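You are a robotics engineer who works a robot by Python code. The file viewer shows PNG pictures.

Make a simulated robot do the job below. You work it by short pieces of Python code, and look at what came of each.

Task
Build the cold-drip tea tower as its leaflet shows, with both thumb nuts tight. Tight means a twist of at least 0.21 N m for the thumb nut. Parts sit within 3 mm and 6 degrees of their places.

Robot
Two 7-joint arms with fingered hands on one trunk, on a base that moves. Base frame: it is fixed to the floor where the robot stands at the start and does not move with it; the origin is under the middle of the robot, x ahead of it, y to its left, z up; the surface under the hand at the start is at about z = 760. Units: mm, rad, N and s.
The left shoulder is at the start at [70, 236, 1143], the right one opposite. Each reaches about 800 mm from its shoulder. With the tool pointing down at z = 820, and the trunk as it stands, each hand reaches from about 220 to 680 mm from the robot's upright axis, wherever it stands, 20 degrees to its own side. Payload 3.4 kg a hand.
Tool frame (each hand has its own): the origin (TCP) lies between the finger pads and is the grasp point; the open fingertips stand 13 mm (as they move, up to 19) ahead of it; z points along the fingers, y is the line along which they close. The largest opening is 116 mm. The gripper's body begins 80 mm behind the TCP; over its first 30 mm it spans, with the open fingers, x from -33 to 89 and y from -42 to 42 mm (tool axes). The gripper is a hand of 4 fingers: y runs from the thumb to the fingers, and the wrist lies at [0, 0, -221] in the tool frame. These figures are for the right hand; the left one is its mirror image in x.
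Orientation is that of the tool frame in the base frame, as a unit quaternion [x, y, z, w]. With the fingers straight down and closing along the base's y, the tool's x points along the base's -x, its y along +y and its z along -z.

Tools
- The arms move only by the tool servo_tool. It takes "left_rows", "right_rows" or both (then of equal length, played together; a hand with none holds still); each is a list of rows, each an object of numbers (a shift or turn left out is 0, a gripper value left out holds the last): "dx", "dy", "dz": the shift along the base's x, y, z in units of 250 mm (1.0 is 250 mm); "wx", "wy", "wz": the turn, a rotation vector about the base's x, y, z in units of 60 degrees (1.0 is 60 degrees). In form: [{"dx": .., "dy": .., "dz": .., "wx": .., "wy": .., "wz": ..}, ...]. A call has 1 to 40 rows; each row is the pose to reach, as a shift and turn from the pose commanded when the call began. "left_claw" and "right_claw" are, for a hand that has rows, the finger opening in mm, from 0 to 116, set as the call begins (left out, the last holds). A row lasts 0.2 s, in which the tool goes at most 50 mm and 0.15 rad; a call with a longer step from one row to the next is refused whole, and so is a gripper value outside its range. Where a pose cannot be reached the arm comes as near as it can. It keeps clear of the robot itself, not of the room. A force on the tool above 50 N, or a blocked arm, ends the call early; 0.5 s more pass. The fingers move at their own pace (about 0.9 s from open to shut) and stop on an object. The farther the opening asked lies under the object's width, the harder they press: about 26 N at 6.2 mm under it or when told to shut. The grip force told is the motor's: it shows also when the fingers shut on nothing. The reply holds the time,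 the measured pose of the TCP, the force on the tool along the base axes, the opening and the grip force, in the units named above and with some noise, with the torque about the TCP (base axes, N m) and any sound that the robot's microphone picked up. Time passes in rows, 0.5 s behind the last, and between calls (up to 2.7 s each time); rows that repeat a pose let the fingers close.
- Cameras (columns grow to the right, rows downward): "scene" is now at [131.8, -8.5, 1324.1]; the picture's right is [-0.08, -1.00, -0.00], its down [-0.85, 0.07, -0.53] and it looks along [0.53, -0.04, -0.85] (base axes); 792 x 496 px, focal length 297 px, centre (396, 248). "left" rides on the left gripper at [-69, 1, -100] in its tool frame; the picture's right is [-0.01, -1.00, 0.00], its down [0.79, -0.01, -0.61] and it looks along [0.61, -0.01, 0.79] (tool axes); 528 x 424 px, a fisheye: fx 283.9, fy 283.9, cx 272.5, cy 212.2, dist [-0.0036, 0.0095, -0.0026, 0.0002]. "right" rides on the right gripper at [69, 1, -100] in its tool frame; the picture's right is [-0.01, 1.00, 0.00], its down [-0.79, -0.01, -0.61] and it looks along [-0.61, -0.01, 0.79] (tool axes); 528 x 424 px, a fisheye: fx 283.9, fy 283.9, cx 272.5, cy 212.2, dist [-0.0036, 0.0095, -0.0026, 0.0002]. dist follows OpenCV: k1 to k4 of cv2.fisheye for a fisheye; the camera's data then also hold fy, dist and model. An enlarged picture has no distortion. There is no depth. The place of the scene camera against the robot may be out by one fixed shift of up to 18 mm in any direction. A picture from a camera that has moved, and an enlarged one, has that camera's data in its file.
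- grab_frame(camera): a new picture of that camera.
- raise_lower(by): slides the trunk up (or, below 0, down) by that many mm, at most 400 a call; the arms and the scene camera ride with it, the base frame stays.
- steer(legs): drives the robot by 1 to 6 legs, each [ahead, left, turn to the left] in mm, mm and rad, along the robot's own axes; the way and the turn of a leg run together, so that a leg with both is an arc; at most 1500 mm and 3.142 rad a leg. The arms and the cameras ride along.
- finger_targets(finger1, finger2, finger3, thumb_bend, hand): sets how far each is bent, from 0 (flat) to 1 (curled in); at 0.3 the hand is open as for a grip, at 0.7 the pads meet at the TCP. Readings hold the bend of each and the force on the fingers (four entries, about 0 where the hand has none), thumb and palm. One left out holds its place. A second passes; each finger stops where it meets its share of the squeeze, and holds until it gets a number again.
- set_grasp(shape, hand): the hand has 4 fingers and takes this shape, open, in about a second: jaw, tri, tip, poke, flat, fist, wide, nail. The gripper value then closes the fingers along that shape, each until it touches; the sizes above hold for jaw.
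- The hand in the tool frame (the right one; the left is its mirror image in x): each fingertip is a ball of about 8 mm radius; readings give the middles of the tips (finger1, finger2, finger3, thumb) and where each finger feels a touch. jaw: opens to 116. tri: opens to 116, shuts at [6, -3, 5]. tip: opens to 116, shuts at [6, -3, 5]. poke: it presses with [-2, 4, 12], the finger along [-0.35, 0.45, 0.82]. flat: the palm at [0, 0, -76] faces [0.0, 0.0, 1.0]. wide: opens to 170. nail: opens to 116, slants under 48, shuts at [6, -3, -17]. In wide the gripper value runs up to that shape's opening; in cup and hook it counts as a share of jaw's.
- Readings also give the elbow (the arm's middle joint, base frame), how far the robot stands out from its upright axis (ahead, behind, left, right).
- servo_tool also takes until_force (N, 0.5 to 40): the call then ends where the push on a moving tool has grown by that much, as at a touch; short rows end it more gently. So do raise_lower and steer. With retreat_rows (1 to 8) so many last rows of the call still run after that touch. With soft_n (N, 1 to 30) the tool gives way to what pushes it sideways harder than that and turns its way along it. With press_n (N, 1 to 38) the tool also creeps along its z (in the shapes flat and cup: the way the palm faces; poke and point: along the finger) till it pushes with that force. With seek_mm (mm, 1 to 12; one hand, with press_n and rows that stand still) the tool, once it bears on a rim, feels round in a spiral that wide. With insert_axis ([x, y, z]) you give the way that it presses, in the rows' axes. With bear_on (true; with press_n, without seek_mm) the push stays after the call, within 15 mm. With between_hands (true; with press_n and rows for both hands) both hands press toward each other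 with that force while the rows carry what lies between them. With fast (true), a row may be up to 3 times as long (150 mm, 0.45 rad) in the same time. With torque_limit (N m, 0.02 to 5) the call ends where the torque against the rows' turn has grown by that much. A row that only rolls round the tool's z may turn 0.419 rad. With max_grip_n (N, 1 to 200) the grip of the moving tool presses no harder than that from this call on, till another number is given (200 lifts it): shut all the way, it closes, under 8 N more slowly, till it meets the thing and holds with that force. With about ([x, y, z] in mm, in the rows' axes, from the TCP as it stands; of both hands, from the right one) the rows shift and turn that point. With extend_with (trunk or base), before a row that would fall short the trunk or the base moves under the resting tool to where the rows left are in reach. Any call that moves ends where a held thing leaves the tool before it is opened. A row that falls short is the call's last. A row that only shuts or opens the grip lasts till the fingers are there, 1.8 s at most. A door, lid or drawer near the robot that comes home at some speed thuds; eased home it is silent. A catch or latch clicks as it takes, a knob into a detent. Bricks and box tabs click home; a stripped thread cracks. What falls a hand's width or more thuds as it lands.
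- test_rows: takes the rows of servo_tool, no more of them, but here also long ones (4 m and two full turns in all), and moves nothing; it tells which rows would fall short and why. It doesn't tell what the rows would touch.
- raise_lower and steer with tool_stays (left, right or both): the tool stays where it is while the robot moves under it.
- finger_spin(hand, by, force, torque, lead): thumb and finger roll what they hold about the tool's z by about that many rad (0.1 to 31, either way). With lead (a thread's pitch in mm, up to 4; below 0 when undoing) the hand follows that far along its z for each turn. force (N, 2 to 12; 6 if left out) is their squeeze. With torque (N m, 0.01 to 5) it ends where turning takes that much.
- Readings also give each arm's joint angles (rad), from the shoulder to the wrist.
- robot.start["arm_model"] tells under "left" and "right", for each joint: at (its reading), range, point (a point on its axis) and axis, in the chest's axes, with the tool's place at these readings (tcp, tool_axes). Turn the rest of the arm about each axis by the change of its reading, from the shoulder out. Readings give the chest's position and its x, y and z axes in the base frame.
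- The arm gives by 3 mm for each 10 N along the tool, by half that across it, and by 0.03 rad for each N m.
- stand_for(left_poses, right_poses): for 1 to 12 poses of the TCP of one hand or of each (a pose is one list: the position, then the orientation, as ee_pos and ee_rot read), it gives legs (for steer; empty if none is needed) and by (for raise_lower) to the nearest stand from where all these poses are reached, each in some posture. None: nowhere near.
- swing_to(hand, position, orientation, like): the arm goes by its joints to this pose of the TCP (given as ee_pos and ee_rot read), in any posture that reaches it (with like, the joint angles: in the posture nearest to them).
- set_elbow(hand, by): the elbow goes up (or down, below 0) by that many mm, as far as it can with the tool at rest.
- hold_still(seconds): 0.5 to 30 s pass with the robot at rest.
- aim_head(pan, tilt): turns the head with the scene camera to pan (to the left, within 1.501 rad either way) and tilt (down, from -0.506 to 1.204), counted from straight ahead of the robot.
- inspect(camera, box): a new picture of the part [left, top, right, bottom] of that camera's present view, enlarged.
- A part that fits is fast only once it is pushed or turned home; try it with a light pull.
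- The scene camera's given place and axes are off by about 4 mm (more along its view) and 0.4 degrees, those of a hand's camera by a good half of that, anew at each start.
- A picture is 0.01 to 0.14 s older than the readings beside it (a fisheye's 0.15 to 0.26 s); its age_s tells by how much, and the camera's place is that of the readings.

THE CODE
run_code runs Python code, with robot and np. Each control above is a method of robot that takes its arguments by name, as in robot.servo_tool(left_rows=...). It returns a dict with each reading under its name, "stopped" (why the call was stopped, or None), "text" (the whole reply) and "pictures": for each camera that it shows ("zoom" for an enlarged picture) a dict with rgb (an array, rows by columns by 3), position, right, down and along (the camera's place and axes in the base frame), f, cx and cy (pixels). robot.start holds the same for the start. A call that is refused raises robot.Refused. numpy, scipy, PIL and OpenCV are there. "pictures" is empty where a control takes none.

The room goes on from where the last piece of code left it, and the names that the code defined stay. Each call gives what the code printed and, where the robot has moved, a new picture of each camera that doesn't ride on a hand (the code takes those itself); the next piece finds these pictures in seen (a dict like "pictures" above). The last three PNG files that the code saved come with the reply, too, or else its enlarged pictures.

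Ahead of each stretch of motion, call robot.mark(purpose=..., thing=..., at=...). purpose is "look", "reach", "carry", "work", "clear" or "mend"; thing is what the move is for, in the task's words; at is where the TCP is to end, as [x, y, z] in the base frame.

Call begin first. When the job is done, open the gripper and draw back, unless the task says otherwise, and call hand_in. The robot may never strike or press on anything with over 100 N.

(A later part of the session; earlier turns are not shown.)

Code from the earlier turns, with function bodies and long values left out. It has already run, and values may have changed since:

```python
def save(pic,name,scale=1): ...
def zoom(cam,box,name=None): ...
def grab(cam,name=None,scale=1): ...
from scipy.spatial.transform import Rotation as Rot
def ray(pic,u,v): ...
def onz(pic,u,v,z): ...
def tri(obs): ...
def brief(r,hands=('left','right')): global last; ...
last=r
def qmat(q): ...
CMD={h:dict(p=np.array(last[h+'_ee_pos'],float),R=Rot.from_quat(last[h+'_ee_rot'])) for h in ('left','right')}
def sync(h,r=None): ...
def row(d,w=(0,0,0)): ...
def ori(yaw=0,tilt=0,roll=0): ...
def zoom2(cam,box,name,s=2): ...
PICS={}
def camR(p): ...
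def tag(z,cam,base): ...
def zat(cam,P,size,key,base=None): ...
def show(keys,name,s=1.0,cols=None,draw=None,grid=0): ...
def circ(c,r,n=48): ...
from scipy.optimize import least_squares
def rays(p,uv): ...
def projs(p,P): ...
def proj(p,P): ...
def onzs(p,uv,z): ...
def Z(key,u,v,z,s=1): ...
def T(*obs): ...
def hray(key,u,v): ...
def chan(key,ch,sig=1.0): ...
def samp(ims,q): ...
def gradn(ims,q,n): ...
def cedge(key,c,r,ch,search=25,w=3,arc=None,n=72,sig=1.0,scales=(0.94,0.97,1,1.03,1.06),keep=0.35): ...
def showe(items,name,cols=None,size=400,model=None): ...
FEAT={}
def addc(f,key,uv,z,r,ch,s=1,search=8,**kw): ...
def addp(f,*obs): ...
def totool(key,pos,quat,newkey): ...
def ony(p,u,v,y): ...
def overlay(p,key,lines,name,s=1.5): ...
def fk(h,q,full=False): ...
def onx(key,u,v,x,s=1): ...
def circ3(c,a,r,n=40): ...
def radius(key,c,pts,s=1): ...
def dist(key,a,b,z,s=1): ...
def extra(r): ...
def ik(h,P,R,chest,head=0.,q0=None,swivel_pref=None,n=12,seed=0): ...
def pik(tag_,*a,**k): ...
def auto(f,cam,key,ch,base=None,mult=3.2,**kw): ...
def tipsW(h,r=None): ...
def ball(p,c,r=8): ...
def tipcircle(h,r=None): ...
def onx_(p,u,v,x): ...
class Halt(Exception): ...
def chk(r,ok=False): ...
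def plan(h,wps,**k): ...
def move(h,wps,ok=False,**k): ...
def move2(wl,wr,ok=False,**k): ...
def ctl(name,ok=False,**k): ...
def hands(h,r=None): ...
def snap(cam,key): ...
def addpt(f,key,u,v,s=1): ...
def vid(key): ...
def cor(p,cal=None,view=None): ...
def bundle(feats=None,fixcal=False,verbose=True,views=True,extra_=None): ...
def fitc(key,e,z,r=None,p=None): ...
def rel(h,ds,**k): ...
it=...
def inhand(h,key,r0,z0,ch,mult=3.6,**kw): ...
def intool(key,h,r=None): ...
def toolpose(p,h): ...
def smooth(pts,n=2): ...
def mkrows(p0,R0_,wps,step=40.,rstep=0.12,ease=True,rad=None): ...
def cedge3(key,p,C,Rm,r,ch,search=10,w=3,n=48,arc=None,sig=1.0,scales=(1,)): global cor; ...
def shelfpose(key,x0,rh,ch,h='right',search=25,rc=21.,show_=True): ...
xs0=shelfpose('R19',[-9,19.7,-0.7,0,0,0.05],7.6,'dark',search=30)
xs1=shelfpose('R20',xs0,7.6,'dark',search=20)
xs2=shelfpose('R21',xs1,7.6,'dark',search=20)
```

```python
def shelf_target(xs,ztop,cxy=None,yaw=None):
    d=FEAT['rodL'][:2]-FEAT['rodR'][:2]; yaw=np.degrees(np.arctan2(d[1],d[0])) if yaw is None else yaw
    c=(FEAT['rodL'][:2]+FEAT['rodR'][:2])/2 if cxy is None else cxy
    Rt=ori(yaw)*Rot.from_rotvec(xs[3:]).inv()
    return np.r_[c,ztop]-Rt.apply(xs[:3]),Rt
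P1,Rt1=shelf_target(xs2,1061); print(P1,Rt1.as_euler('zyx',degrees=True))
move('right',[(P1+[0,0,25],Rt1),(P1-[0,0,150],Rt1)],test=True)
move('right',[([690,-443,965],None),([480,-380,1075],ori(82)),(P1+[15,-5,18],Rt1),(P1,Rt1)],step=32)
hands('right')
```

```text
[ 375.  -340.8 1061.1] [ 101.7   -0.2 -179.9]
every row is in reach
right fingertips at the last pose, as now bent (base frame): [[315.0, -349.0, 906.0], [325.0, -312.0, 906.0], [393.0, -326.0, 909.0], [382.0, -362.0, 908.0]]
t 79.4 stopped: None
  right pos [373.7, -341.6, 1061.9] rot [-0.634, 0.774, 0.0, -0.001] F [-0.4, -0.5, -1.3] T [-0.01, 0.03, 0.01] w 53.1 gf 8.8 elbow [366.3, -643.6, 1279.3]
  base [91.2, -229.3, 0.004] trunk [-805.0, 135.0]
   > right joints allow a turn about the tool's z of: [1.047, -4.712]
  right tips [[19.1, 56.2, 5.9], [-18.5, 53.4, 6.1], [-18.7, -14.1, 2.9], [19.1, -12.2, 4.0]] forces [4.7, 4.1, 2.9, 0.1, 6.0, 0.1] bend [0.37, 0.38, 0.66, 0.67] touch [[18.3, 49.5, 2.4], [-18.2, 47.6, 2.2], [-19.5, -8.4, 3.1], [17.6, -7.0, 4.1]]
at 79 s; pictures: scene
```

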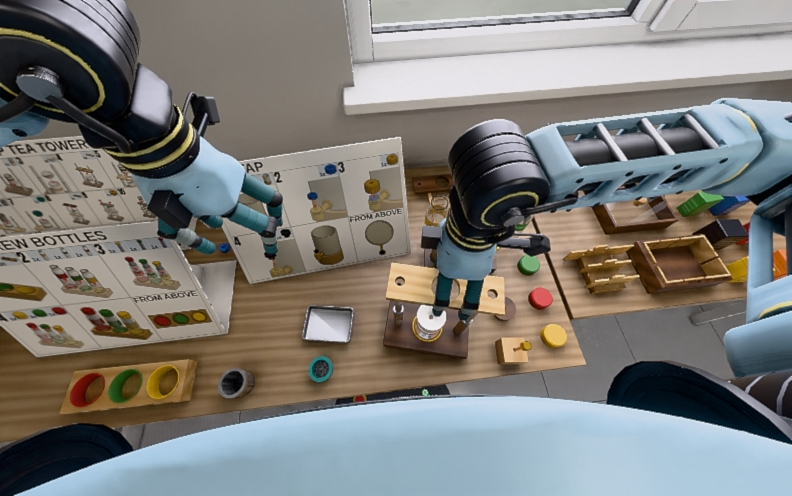

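```python
xs3=shelfpose('R22',xs2,7.6,'dark',search=20,show_=False)
R22=PICS['R22'];S22=snap('scene','S22'); tp,Rt=toolpose(R22,'right'); Rm=Rt@Rot.from_rotvec(xs3[3:]).as_matrix(); C=tp+Rt@xs3[:3]
hR=C+Rm@[68,0,0];hL=C+Rm@[-68,0,0]; print('holes',hL,hR,'rods',FEAT['rodL'],FEAT['rodR'])
zat('scene',hL-[0,0,10],75,'S22L',S22);zat('scene',hR-[0,0,10],75,'S22R',S22);zat('right',hR-[0,0,10],45,'R22R',R22)
dr=[(circ(h_,7.6),'red') for h_ in(hL,hR)]+[(circ(FEAT[f][:3],2.9),'cyan') for f in('rodL','rodR')]
show(['S22L','S22R','R22R','R22h1'],'a.png',1,2,draw=dr,grid=100)
```

```text
R22 shelf top centre in tool [-9.3 19.9  0.3] rot deg [0.7 0.2 2.8] dr [0.01, 0.31] res 0.06
holes [ 372.5 -262.7 1061.6] [ 339.1 -394.5 1062.6] rods [ 374.2 -261.9 1040.4    0. ] [ 340.2 -393.8 1040.4   -0. ]
at 79 s; pictures: a.png
```

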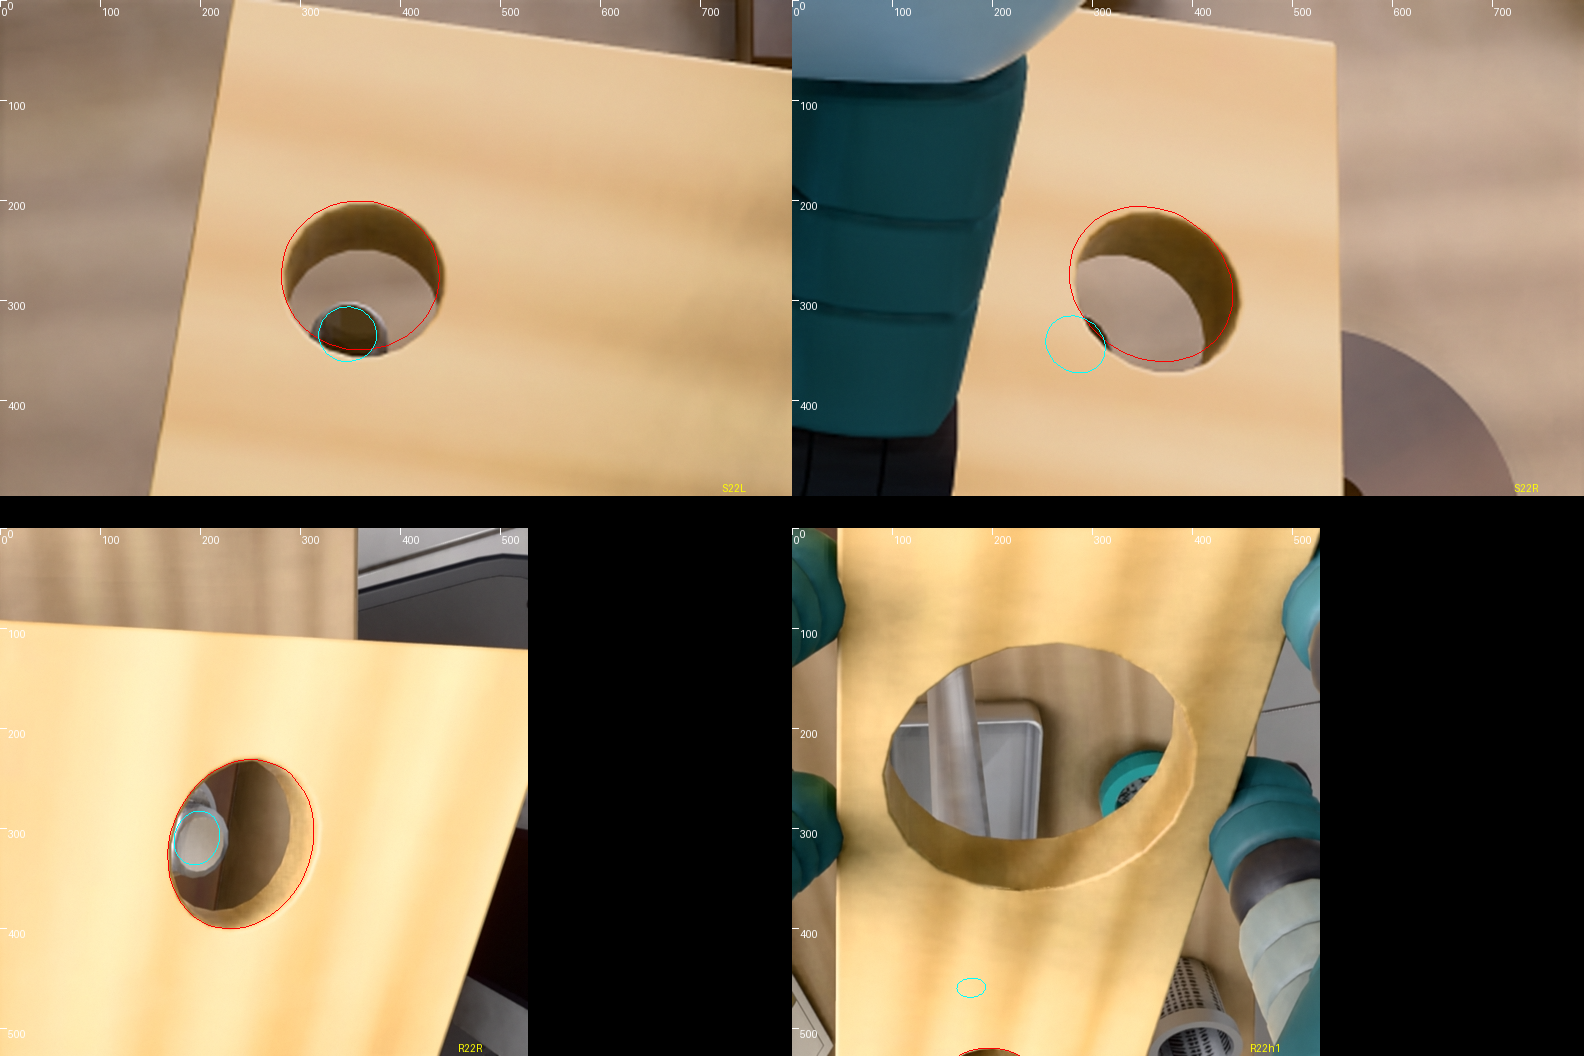

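```python
rel('right',[[1.8,1.0,-5],[1.8,1.0,-31]],step=5,until_force=3,ease=False)
def shelfcheck(n,xs,rh):
    xs=shelfpose(f'R{n}',xs,rh,'dark',search=12,show_=False)
    Rp=PICS[f'R{n}'];Sp=snap('scene',f'S{n}'); tp,Rt=toolpose(Rp,'right'); Rm=Rt@Rot.from_rotvec(xs[3:]).as_matrix(); C=tp+Rt@xs[:3]
    hR=C+Rm@[68,0,0];hL=C+Rm@[-68,0,0]; print('holes',hL,hR,'rods',FEAT['rodL'][:3],FEAT['rodR'][:3])
    zat('scene',hL,75,f'S{n}L',Sp);zat('scene',hR,75,f'S{n}R',Sp);zat('right',hR,45,f'R{n}R',Rp);zat('right',hL,45,f'R{n}L',Rp)
    dr=[(circ(h_,rh),'red') for h_ in(hL,hR)]+[(circ(FEAT[f][:3],2.9),'cyan') for f in('rodL','rodR')]
    show([f'S{n}L',f'S{n}R',f'R{n}L',f'R{n}R'],'a.png',.8,2,draw=dr,grid=80)
    return xs
xs4=shelfcheck(23,xs3,7.6)
```

```text
t 81.3 stopped: None
  right pos [376.4, -340.4, 1031.6] rot [-0.633, 0.774, -0.001, -0.002] F [0.1, -0.4, -1.5] T [0.02, -0.03, -0.03] w 53.1 gf 9.3 elbow [366.2, -644.0, 1265.2]
  base [91.2, -229.3, 0.004] trunk [-805.0, 135.0]
   > right joints allow a turn about the tool's z of: [1.222, -4.887]
R23 shelf top centre in tool [-9.3 20.   0.3] rot deg [0.8 0.1 2.9] dr [0.14, 0.34] res 0.06
holes [ 374.  -261.6 1029.1] [ 340.3 -393.4 1029.9] rods [ 374.2 -261.9 1040.4] [ 340.2 -393.8 1040.4]
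at 81 s; pictures: scene, a.png
```

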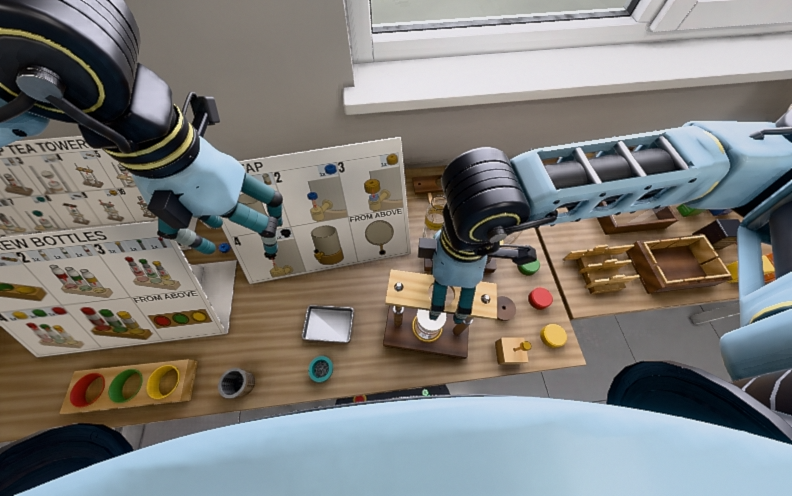

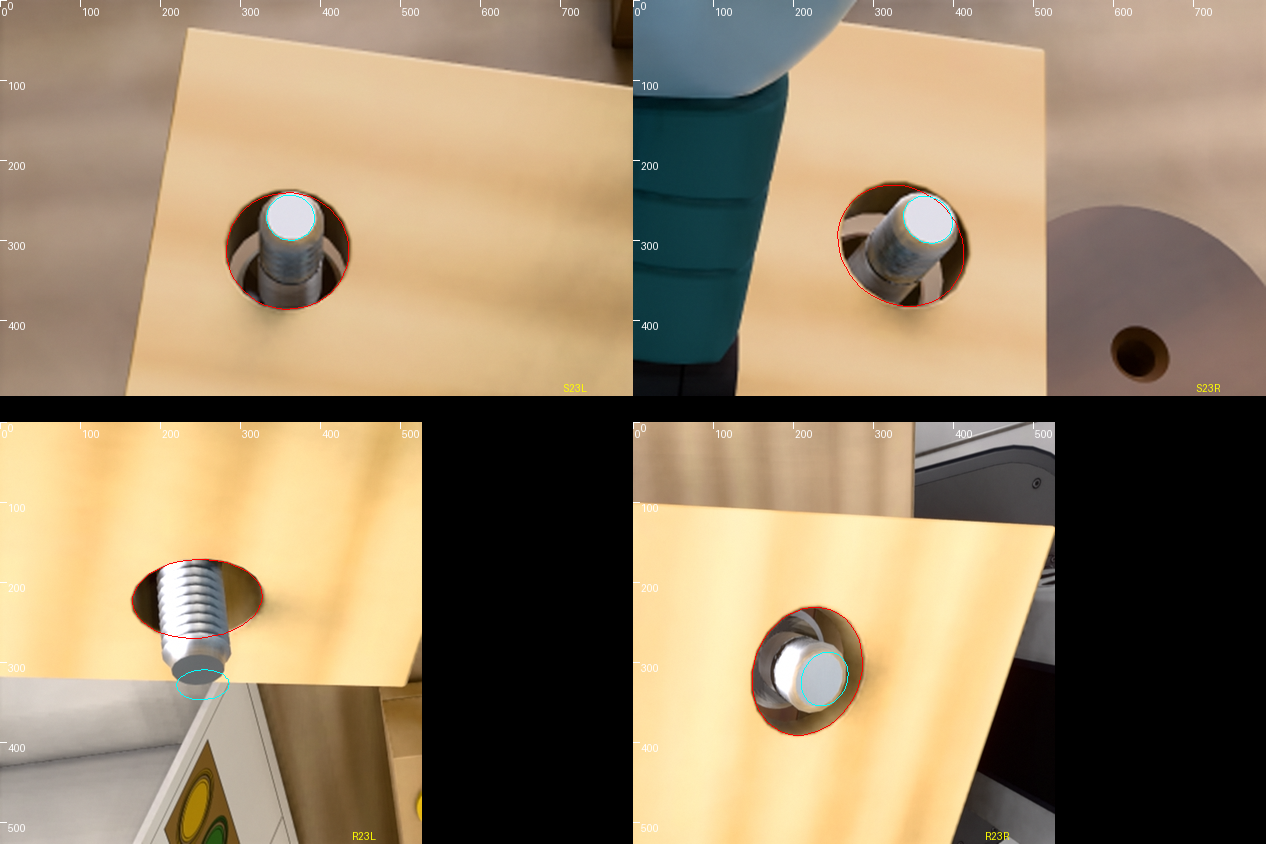

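```python
r=rel('right',[[0,0,-124]],step=5,until_force=3.5,ease=False,ok=True)
hands('right')
xs5=shelfcheck(24,xs4,7.6)
```

```text
t 87.1 stopped: stopped in row 25 (right hand): the force on the tool changed by as much as was asked; the commanded pose now lies on the row's line, as far along as the tool got
  right pos [374.7, -341.3, 910.9] rot [-0.633, 0.774, -0.001, -0.002] F [-2.1, -0.1, -0.6] T [0.02, -0.02, -0.02] w 54.2 gf 4.5 elbow [359.5, -631.2, 1213.8]
  base [91.2, -229.3, 0.004] trunk [-805.0, 135.0]
   > right joints allow a turn about the tool's z of: [1.92, -5.061]
   > stopped in row 25 (right hand): the force on the tool changed by as much as was asked; the commanded pose now lies on the row's line, as far along as the tool got
  right tips [[18.9, 54.8, 6.2], [-18.7, 53.5, 6.9], [-19.0, -17.6, 2.7], [18.5, -15.2, 5.2]] forces [3.0, 2.6, 1.5, 0.1, 2.4, 0.1] bend [0.38, 0.39, 0.64, 0.65] touch [[19.2, 47.9, 1.7], [-18.4, 45.8, 2.2], [-19.1, -9.9, 3.3], [16.9, -8.1, 4.2]]
R24 shelf top centre in tool [-9.2 20.1 -0.5] rot deg [ 0.4 -0.3  3.1] dr [0.27, 0.35] res 0.05
holes [ 375.2 -260.6  912. ] [ 341.1 -392.3  911.7] rods [ 374.2 -261.9 1040.4] [ 340.2 -393.8 1040.4]
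at 87 s; pictures: scene, a.png
```

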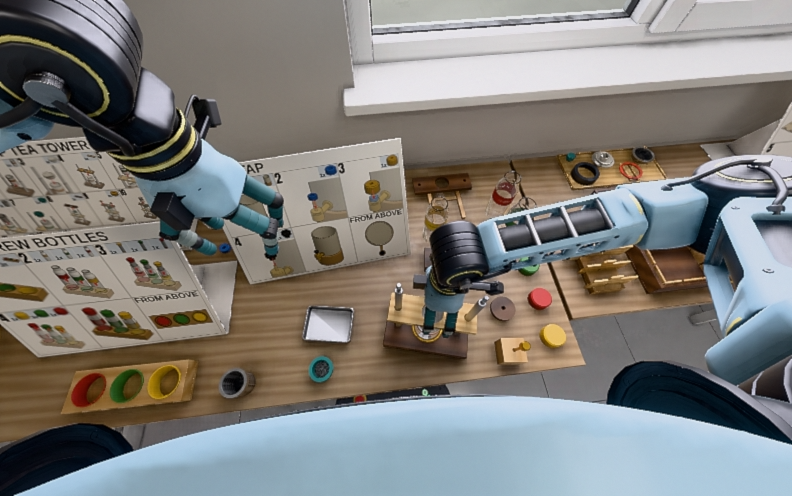

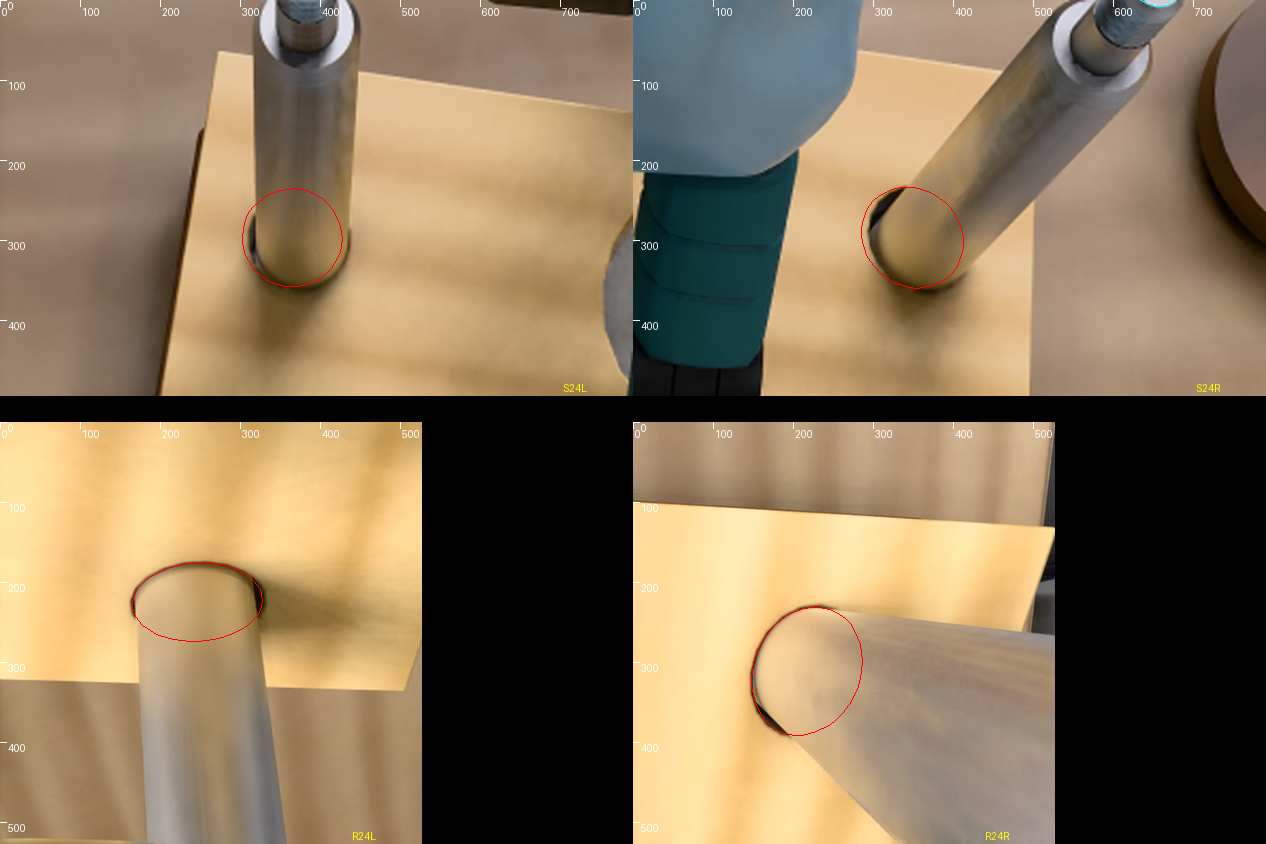

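```python
robot.mark(purpose='clear',thing='light shelf',at=[375,-341,1080])
ctl('finger_targets',finger1=0.30,finger2=0.30,finger3=0.56,thumb_bend=0.56,hand='right')
hands('right')
```

```text
t 88.0 stopped: None
  left pos [418.6, -69.8, 1160.4] rot [0.042, 0.999, 0.001, 0.003] F [0.2, 0.0, -0.1] T [0.01, 0.03, -0.01] w 60.2 gf 0.0 elbow [339.7, 218.2, 1309.2]
  right pos [374.7, -341.1, 911.4] rot [-0.633, 0.774, 0.0, -0.002] F [-1.7, 1.0, 0.5] T [0.04, 0.04, -0.04] w 68.7 gf 1.2 elbow [362.0, -631.9, 1213.8]
  base [91.1, -229.3, 0.004] trunk [-805.0, 135.0]
  right tips [[18.1, 56.6, 7.5], [-19.3, 52.9, 7.8], [-19.2, -26.6, 3.0], [17.8, -28.0, 5.4]] forces [0.8, 1.4, 0.2, 0.1, 0.0, 0.0] bend [0.37, 0.38, 0.57, 0.57] touch [[19.0, 48.1, 0.2], [-17.9, 46.0, 2.7], None, None]
at 88 s; pictures: scene
```

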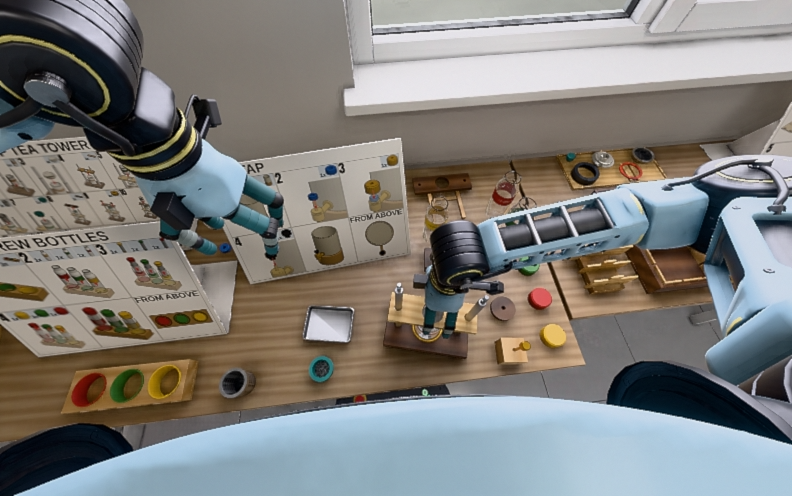

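```python
ty=CMD['right']['R'].apply([0,1,0]); p=CMD['right']['p']
rows=[row(ty*1.5),row(ty*2),row(ty*2+[0,0,4]),row(ty*2+[0,0,14])]+[row(ty*2+[0,0,z]) for z in(35,65,100,135,160,170)]
r=ctl('servo_tool',right_rows=rows); CMD['right']['p']=p+ty*2+[0,0,170]
hands('right')
R25=snap('right','R25');S25=snap('scene','S25')
FEAT['ls_c']=np.array([357.2,-327.8,912,21.2])
it=[auto('ls_c','right','R25c','nb',R25,search=12)]
show(['R25'],'b.png',1.5);showe(it,'a.png')
```

```text
t 89.3 stopped: stopped in row 5 (right hand): the held thing left the tool; the commanded pose is now the measured one
  left pos [418.9, -70.1, 1160.4] rot [0.042, 0.999, 0.001, 0.003] F [1.0, 0.3, 0.0] T [0.01, -0.02, 0.0] w 60.2 gf 0.0 elbow [339.7, 218.2, 1309.2]
  right pos [373.9, -339.4, 913.1] rot [-0.633, 0.774, -0.001, -0.002] F [-0.1, -0.3, 0.9] T [-0.02, 0.0, -0.06] w 78.8 gf 0.1 elbow [362.0, -631.9, 1213.8]
  base [91.2, -229.3, 0.004] trunk [-805.0, 135.0]
   > right joints allow a turn about the tool's z of: [1.92, -5.061]
   > stopped in row 5 (right hand): the held thing left the tool; the commanded pose is now the measured one
Traceback (most recent call last):
  File "code70", line 4, in <module>
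    r=ctl('servo_tool',right_rows=rows); CMD['right']['p']=p+ty*2+[0,0,170]
  File "code39", line 19, in ctl
    return chk(r,ok)
  File "code39", line 4, in chk
    if r['stopped'] and not ok: raise Halt(r['stopped'])
                                ^^^^^^^^^^^^^^^^^^^^^^^^
Halt: stopped in row 5 (right hand): the held thing left the tool; the commanded pose is now the measured one
at 89 s; pictures: scene
```

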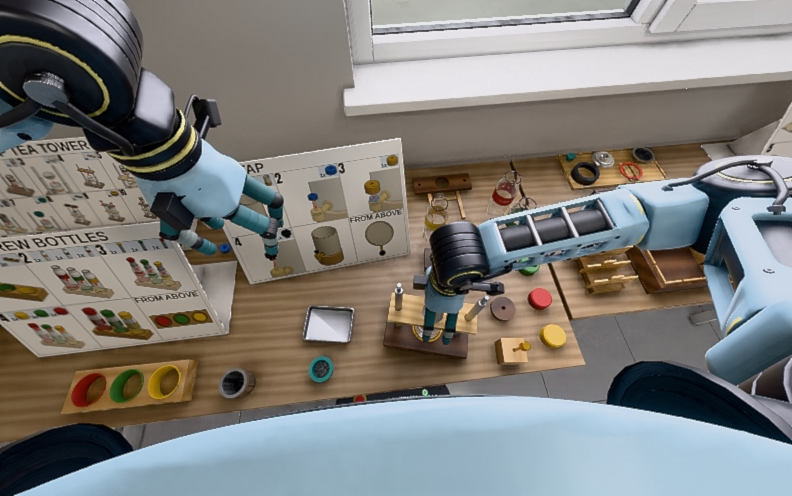

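```python
sync('right'); p=CMD['right']['p']
move('right',[(p+[0,0,150],None),([400,-355,1090],ori(82))],step=35)
R25=snap('right','R25');S25=snap('scene','S25');L25=snap('left','L25')
FEAT['ls_c']=np.array([357.2,-327.8,912,21.2])
it=[auto('ls_c','scene','S25c','any',S25,search=8,mult=5)]
print(fitc('S25c',it[0][1],912))
show(['L25','R25'],'b.png',1.5);showe(it,'a.png',size=600); print(last['chest position'])
```

```text
t 91.2 stopped: None
  right pos [400.9, -356.6, 1090.9] rot [-0.656, 0.755, 0.001, 0.003] F [0.1, -0.3, 1.1] T [0.0, 0.01, 0.03] w 79.6 gf 0.0 elbow [352.6, -657.3, 1295.4]
  base [91.2, -229.3, 0.004] trunk [-805.0, 135.0]
   > right joints allow a turn about the tool's z of: [1.222, -4.538]
(array([ 357.7, -327.4,  912. ,   21.3]), 0.08)
[92.9, -229.9, 1301.2]
at 91 s; pictures: scene, b.png, a.png
```

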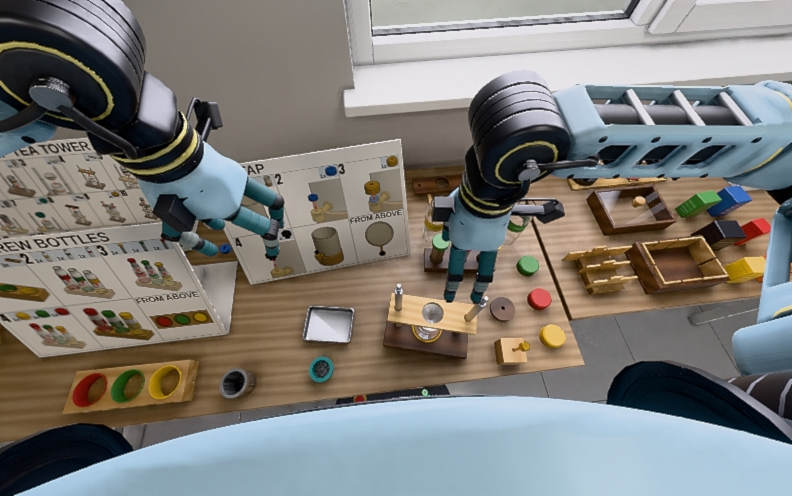

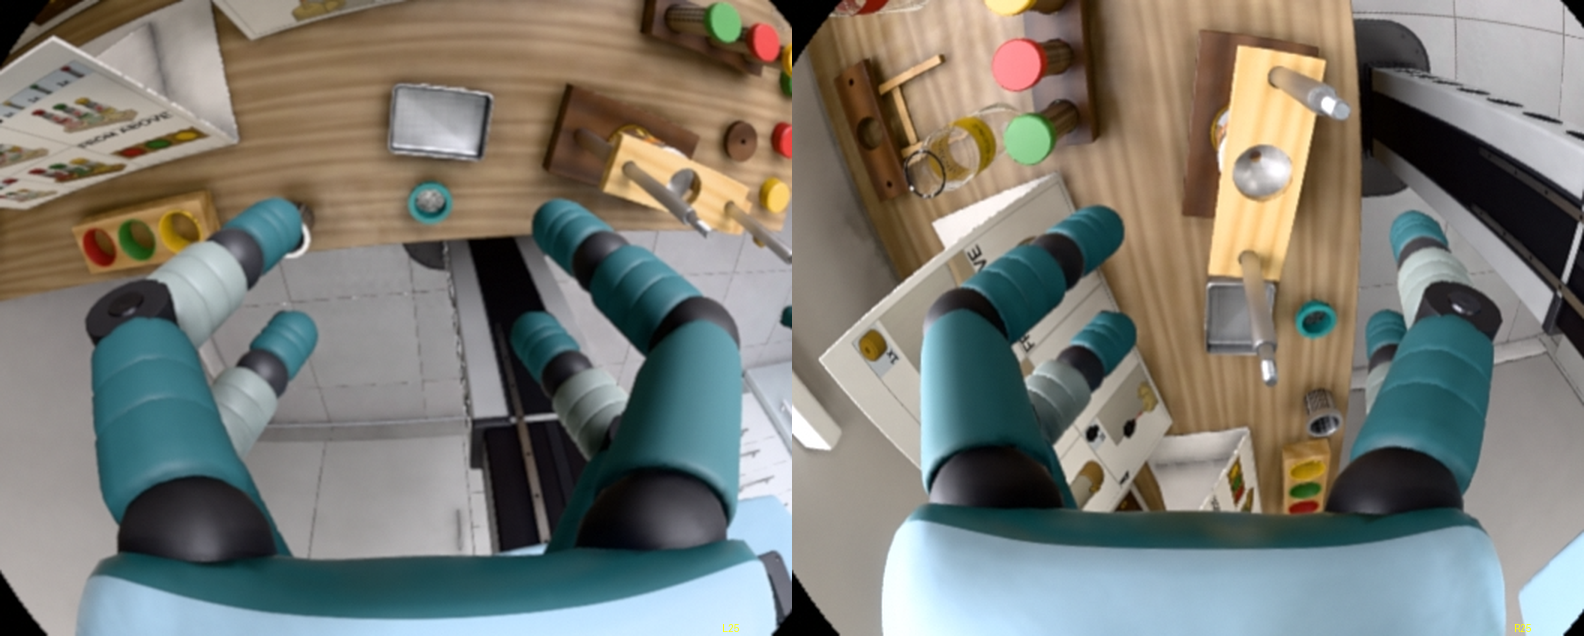

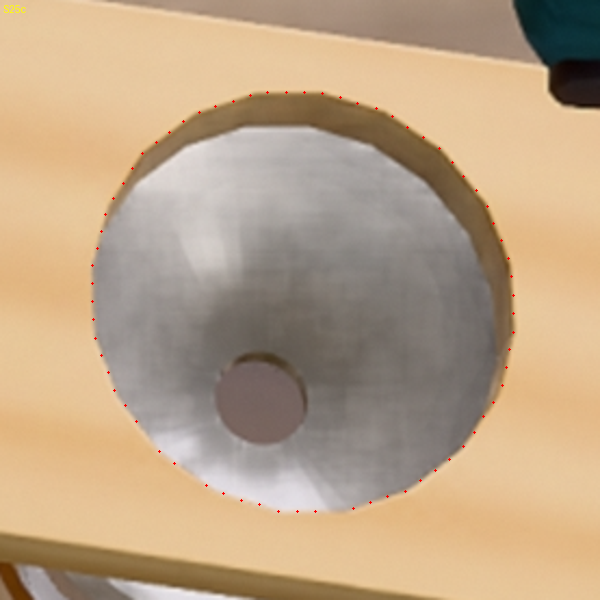

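```python
def inchest(key,c):
    q=cor(PICS[key]); q['position']=q['position']-np.array(c); return q
a_=inchest('L0',[3,-3.1,1141.7]);b_=inchest('R7',[92.9,-229.7,1239.5]);c_=inchest('L25',[92.9,-229.9,1301.2]);d_=inchest('R25',[92.9,-229.9,1301.2])
print('chest lower front right corner',tri([(a_,683/2,688/2),(b_,700/2,605/2),(c_,745/1.5,497/1.5)]))
print('lower front left, R25',[ony(d_,(1520-792)/1.5,595/1.5,y).round(0).tolist() for y in(100,120,140)])
for nm,q,(u,v) in(('L0',a_,(260,341)),('R7',b_,(280,305)),('L25',c_,(350,367))):
    o,d=rays(q,[(u,v)]); print(nm,[ (o+d[0]*(x-o[0])/d[0,0]).round(0).tolist() for x in(0,60,120,160)])
# top front by the scene camera
for k,c,(u,v) in(('S0',[3,-3.1,1141.7],(400,452)),('S25',[92.9,-229.9,1301.2],(420,396))):
    q=inchest(k,c); o,d=rays(q,[(u,v)]); print(k,o,[ (o+d[0]*(z-o[2])/d[0,2]).round(0).tolist() for z in(80,40,0)])
PICS['R25b']=tag(zoom('right',[430,230,528,424]),'right',R25);PICS['L25b']=tag(zoom('left',[420,280,528,424]),'left',L25)
show(['L25b','R25b'],'a.png',1.4,grid=140)
```

```text
chest lower front right corner (array([  57.4, -137.4, -172.8]), [7.7, 5.7, 2.9])
lower front left, R25 [[119.0, 100.0, -144.0], [107.0, 120.0, -146.0], [95.0, 140.0, -149.0]]
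L0 [[0.0, -12.0, -206.0], [60.0, -15.0, -177.0], [120.0, -17.0, -147.0], [160.0, -19.0, -128.0]]
R7 [[0.0, -39.0, -231.0], [60.0, -53.0, -190.0], [120.0, -67.0, -148.0], [160.0, -77.0, -121.0]]
L25 [[0.0, 79.0, -190.0], [60.0, 91.0, -168.0], [120.0, 103.0, -146.0], [160.0, 111.0, -131.0]]
S0 [132.  -10.2 191. ] [[127.0, -11.0, 80.0], [125.0, -11.0, 40.0], [123.0, -11.0, 0.0]]
S25 [124.6 -11.8 182.9] [[124.0, -19.0, 80.0], [124.0, -22.0, 40.0], [124.0, -25.0, 0.0]]
at 91 s; pictures: a.png
```

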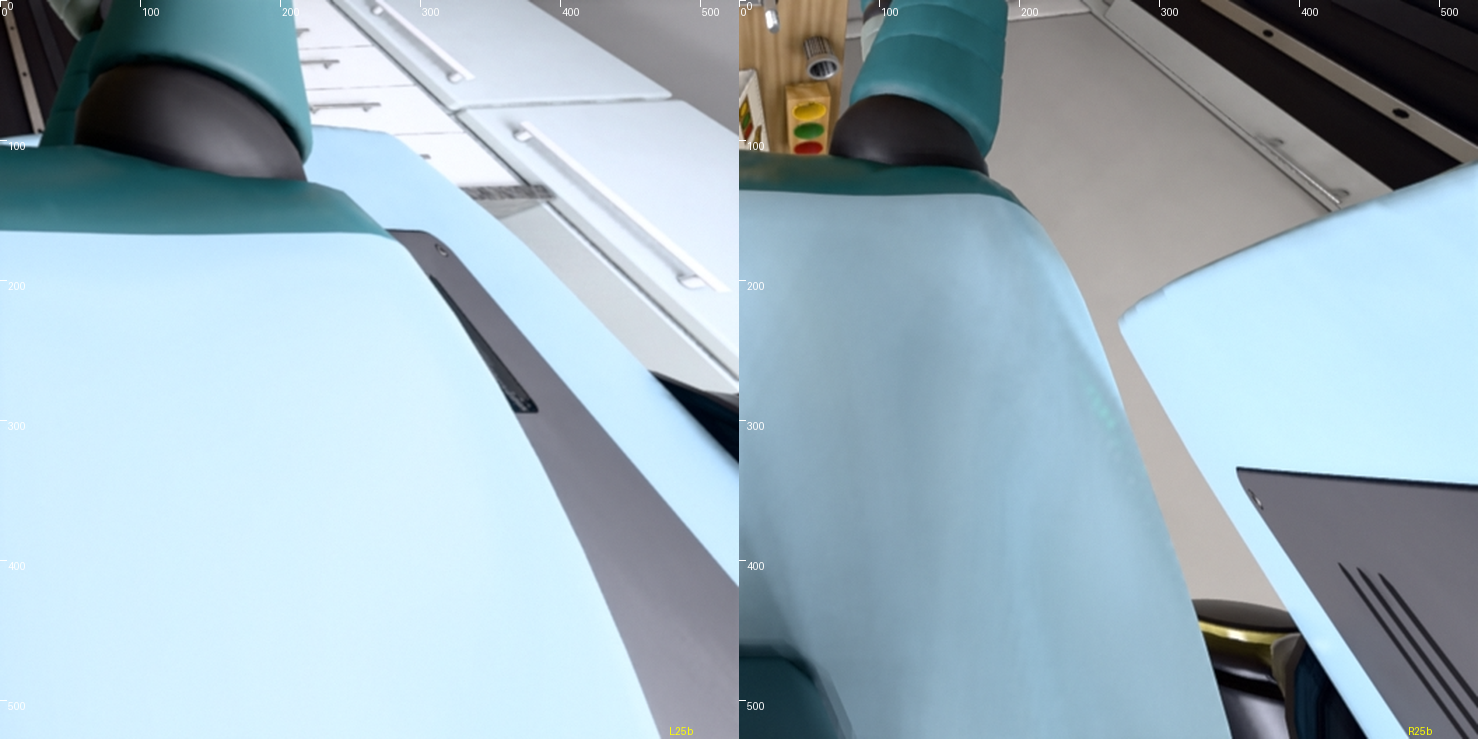

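```python
robot.mark(purpose='reach',thing='glass with the green band (step 5) and dark shelf (step 8)',at=[795,11,900])
ctl('steer',legs=[[131,0,0]])
print(last['chest position'],last['stands out'])
RDS=Rot.from_euler('y',-2.5,degrees=True)*ori(90.6)
wl=[([700,-15,1110],ori(55)),([788,11,1050],ori(90)),([795,11,900],ori(90))]
wr=[([660,-420,1030],ori(90.6)),([725,-434.7,910],RDS),([757,-434.7,850],RDS)]
move2(wl,wr,test=True)
move2(wl+[([795,11,826],None)],wr+[([771,-434.7,783],None)],test=True)
```

```text
t 92.5 stopped: None
  left pos [554.3, -70.8, 1158.6] rot [0.042, 0.999, 0.001, 0.003] F [-0.6, -0.3, 1.3] T [-0.01, 0.01, 0.0] w 60.2 gf 0.0 elbow [468.4, 216.4, 1311.3]
  right pos [534.4, -355.8, 1089.3] rot [-0.656, 0.755, 0.002, 0.0] F [0.4, 0.1, 0.2] T [0.0, 0.03, 0.01] w 79.6 gf 0.1 elbow [486.2, -657.7, 1294.2]
  base [225.6, -228.9, 0.001] trunk [-808.0, 132.0]
[230.7, -229.4, 1300.2] [428.0, 263.0, 513.0, 492.0]
every row is in reach
left fingertips at the last pose, as now bent (base frame): [[754.0, 31.0, 896.0], [754.0, -7.0, 897.0], [830.0, -7.0, 897.0], [830.0, 31.0, 897.0]]
right fingertips at the last pose, as now bent (base frame): [[689.0, -455.0, 843.0], [689.0, -417.0, 843.0], [783.0, -416.0, 848.0], [784.0, -454.0, 847.0]]
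every row is in reach
left fingertips at the last pose, as now bent (base frame): [[754.0, 31.0, 822.0], [754.0, -7.0, 823.0], [830.0, -7.0, 823.0], [830.0, 31.0, 823.0]]
right fingertips at the last pose, as now bent (base frame): [[703.0, -455.0, 776.0], [703.0, -417.0, 776.0], [797.0, -416.0, 781.0], [798.0, -454.0, 780.0]]
at 93 s; pictures: scene
```

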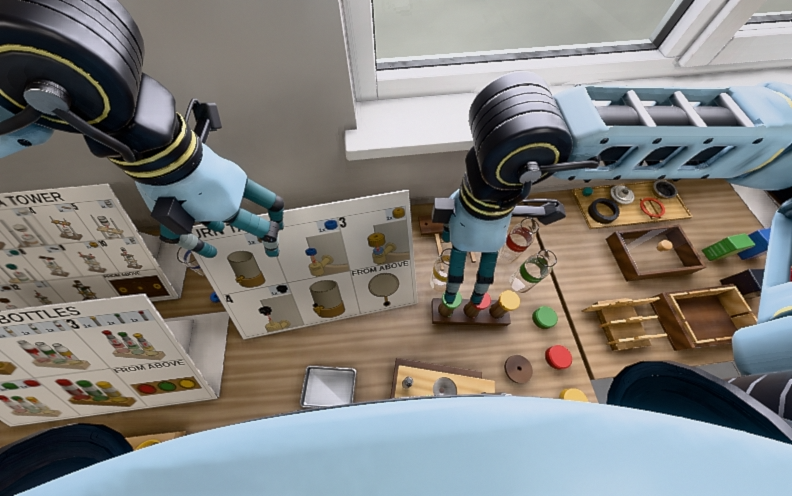

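```python
move2(wl,wr,lclaw=74,rclaw=72,step=32)
hands('left');hands('right')
L26=snap('left','L26');R26=snap('right','R26')
show(['L26','R26'],'a.png',1.5,draw=[(circ([794.5,12,836],28.5),'red'),(circ(FEAT['dsR'][:3],4.6),'red'),(circ(FEAT['dsC'][:3],21),'red')])
```

```text
t 97.1 stopped: None
  left pos [792.0, 12.0, 899.5] rot [-0.707, 0.708, -0.001, -0.002] F [-0.4, 0.5, -0.4] T [0.0, -0.02, 0.02] w 72.9 gf 0.1 elbow [522.9, 128.6, 1215.4]
  right pos [754.3, -434.2, 851.9] rot [0.711, -0.703, 0.016, -0.015] F [0.5, -0.5, 0.1] T [0.0, 0.0, -0.01] w 72.5 gf 0.1 elbow [513.8, -590.7, 1203.6]
  base [225.9, -228.9, 0.001] trunk [-808.0, 132.0]
   > left joints allow a turn about the tool's z of: [3.491, -2.443]
   > right joints allow a turn about the tool's z of: [2.269, -3.665]
  left tips [[-19.0, 45.3, 4.6], [18.9, 44.6, 4.1], [19.5, -44.7, 3.9], [-17.5, -45.5, 3.9]] forces [0.1, 0.0, 0.0, 0.1, 0.0, 0.0] bend [0.45, 0.45, 0.45, 0.45] touch None
  right tips [[18.8, 44.6, 4.1], [-19.6, 44.0, 4.7], [-19.0, -44.1, 3.6], [19.1, -43.9, 5.1]] forces [0.0, 0.0, 0.0, 0.1, 0.0, 0.0] bend [0.45, 0.45, 0.45, 0.44] touch None
at 97 s; pictures: scene, a.png
```

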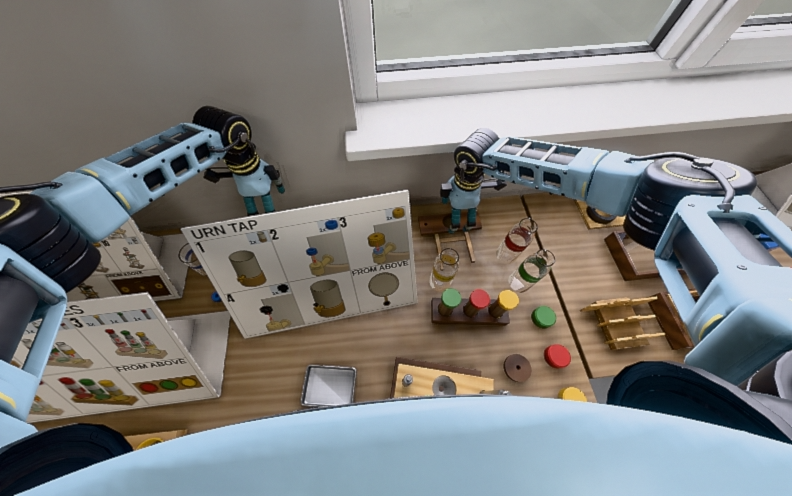

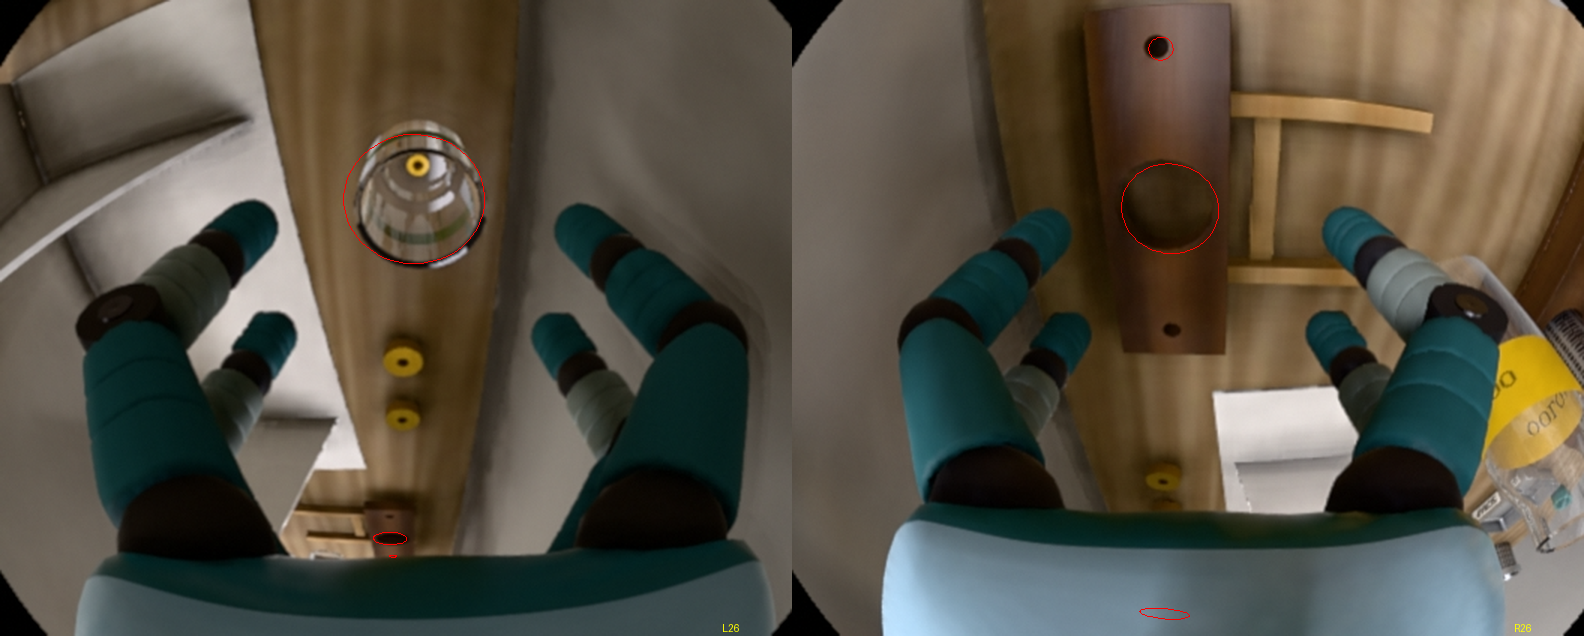

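```python
L26=snap('left','L26');R26=snap('right','R26')
FEAT['green']=np.r_[Z('L26',420,207,836,1.5),25.5]
it=[auto('green','left','L26green','dark',L26,mult=3.6,scales=tuple(np.arange(.9,1.1,.02))),addc('green','L2parts',(345,572),836,25.5,'dark',2,search=6,w=2.5,scales=tuple(np.arange(.9,1.15,.02)))]
FEAT['nut1']=np.r_[Z('L26',403,362,773,1.5),14];FEAT['nut2']=np.r_[Z('L26',402,419,773,1.5),14]
print(FEAT['nut1'],FEAT['nut2'])
for f in('nut1','nut2'): zat('left',FEAT[f][:3],60,'L26'+f,L26)
zat('right',FEAT['nut2'][:3],70,'R26nut2',R26)
showe(it,'a.png',size=500);show(['L26nut1','L26nut2','R26nut2'],'b.png',1,grid=100);show(['L26green'],'c.png',1.6)
```

```text
[ 788.7 -136.5  773.    14. ] [ 787.5 -202.9  773.    14. ]
at 97 s; pictures: a.png, b.png, c.png
```

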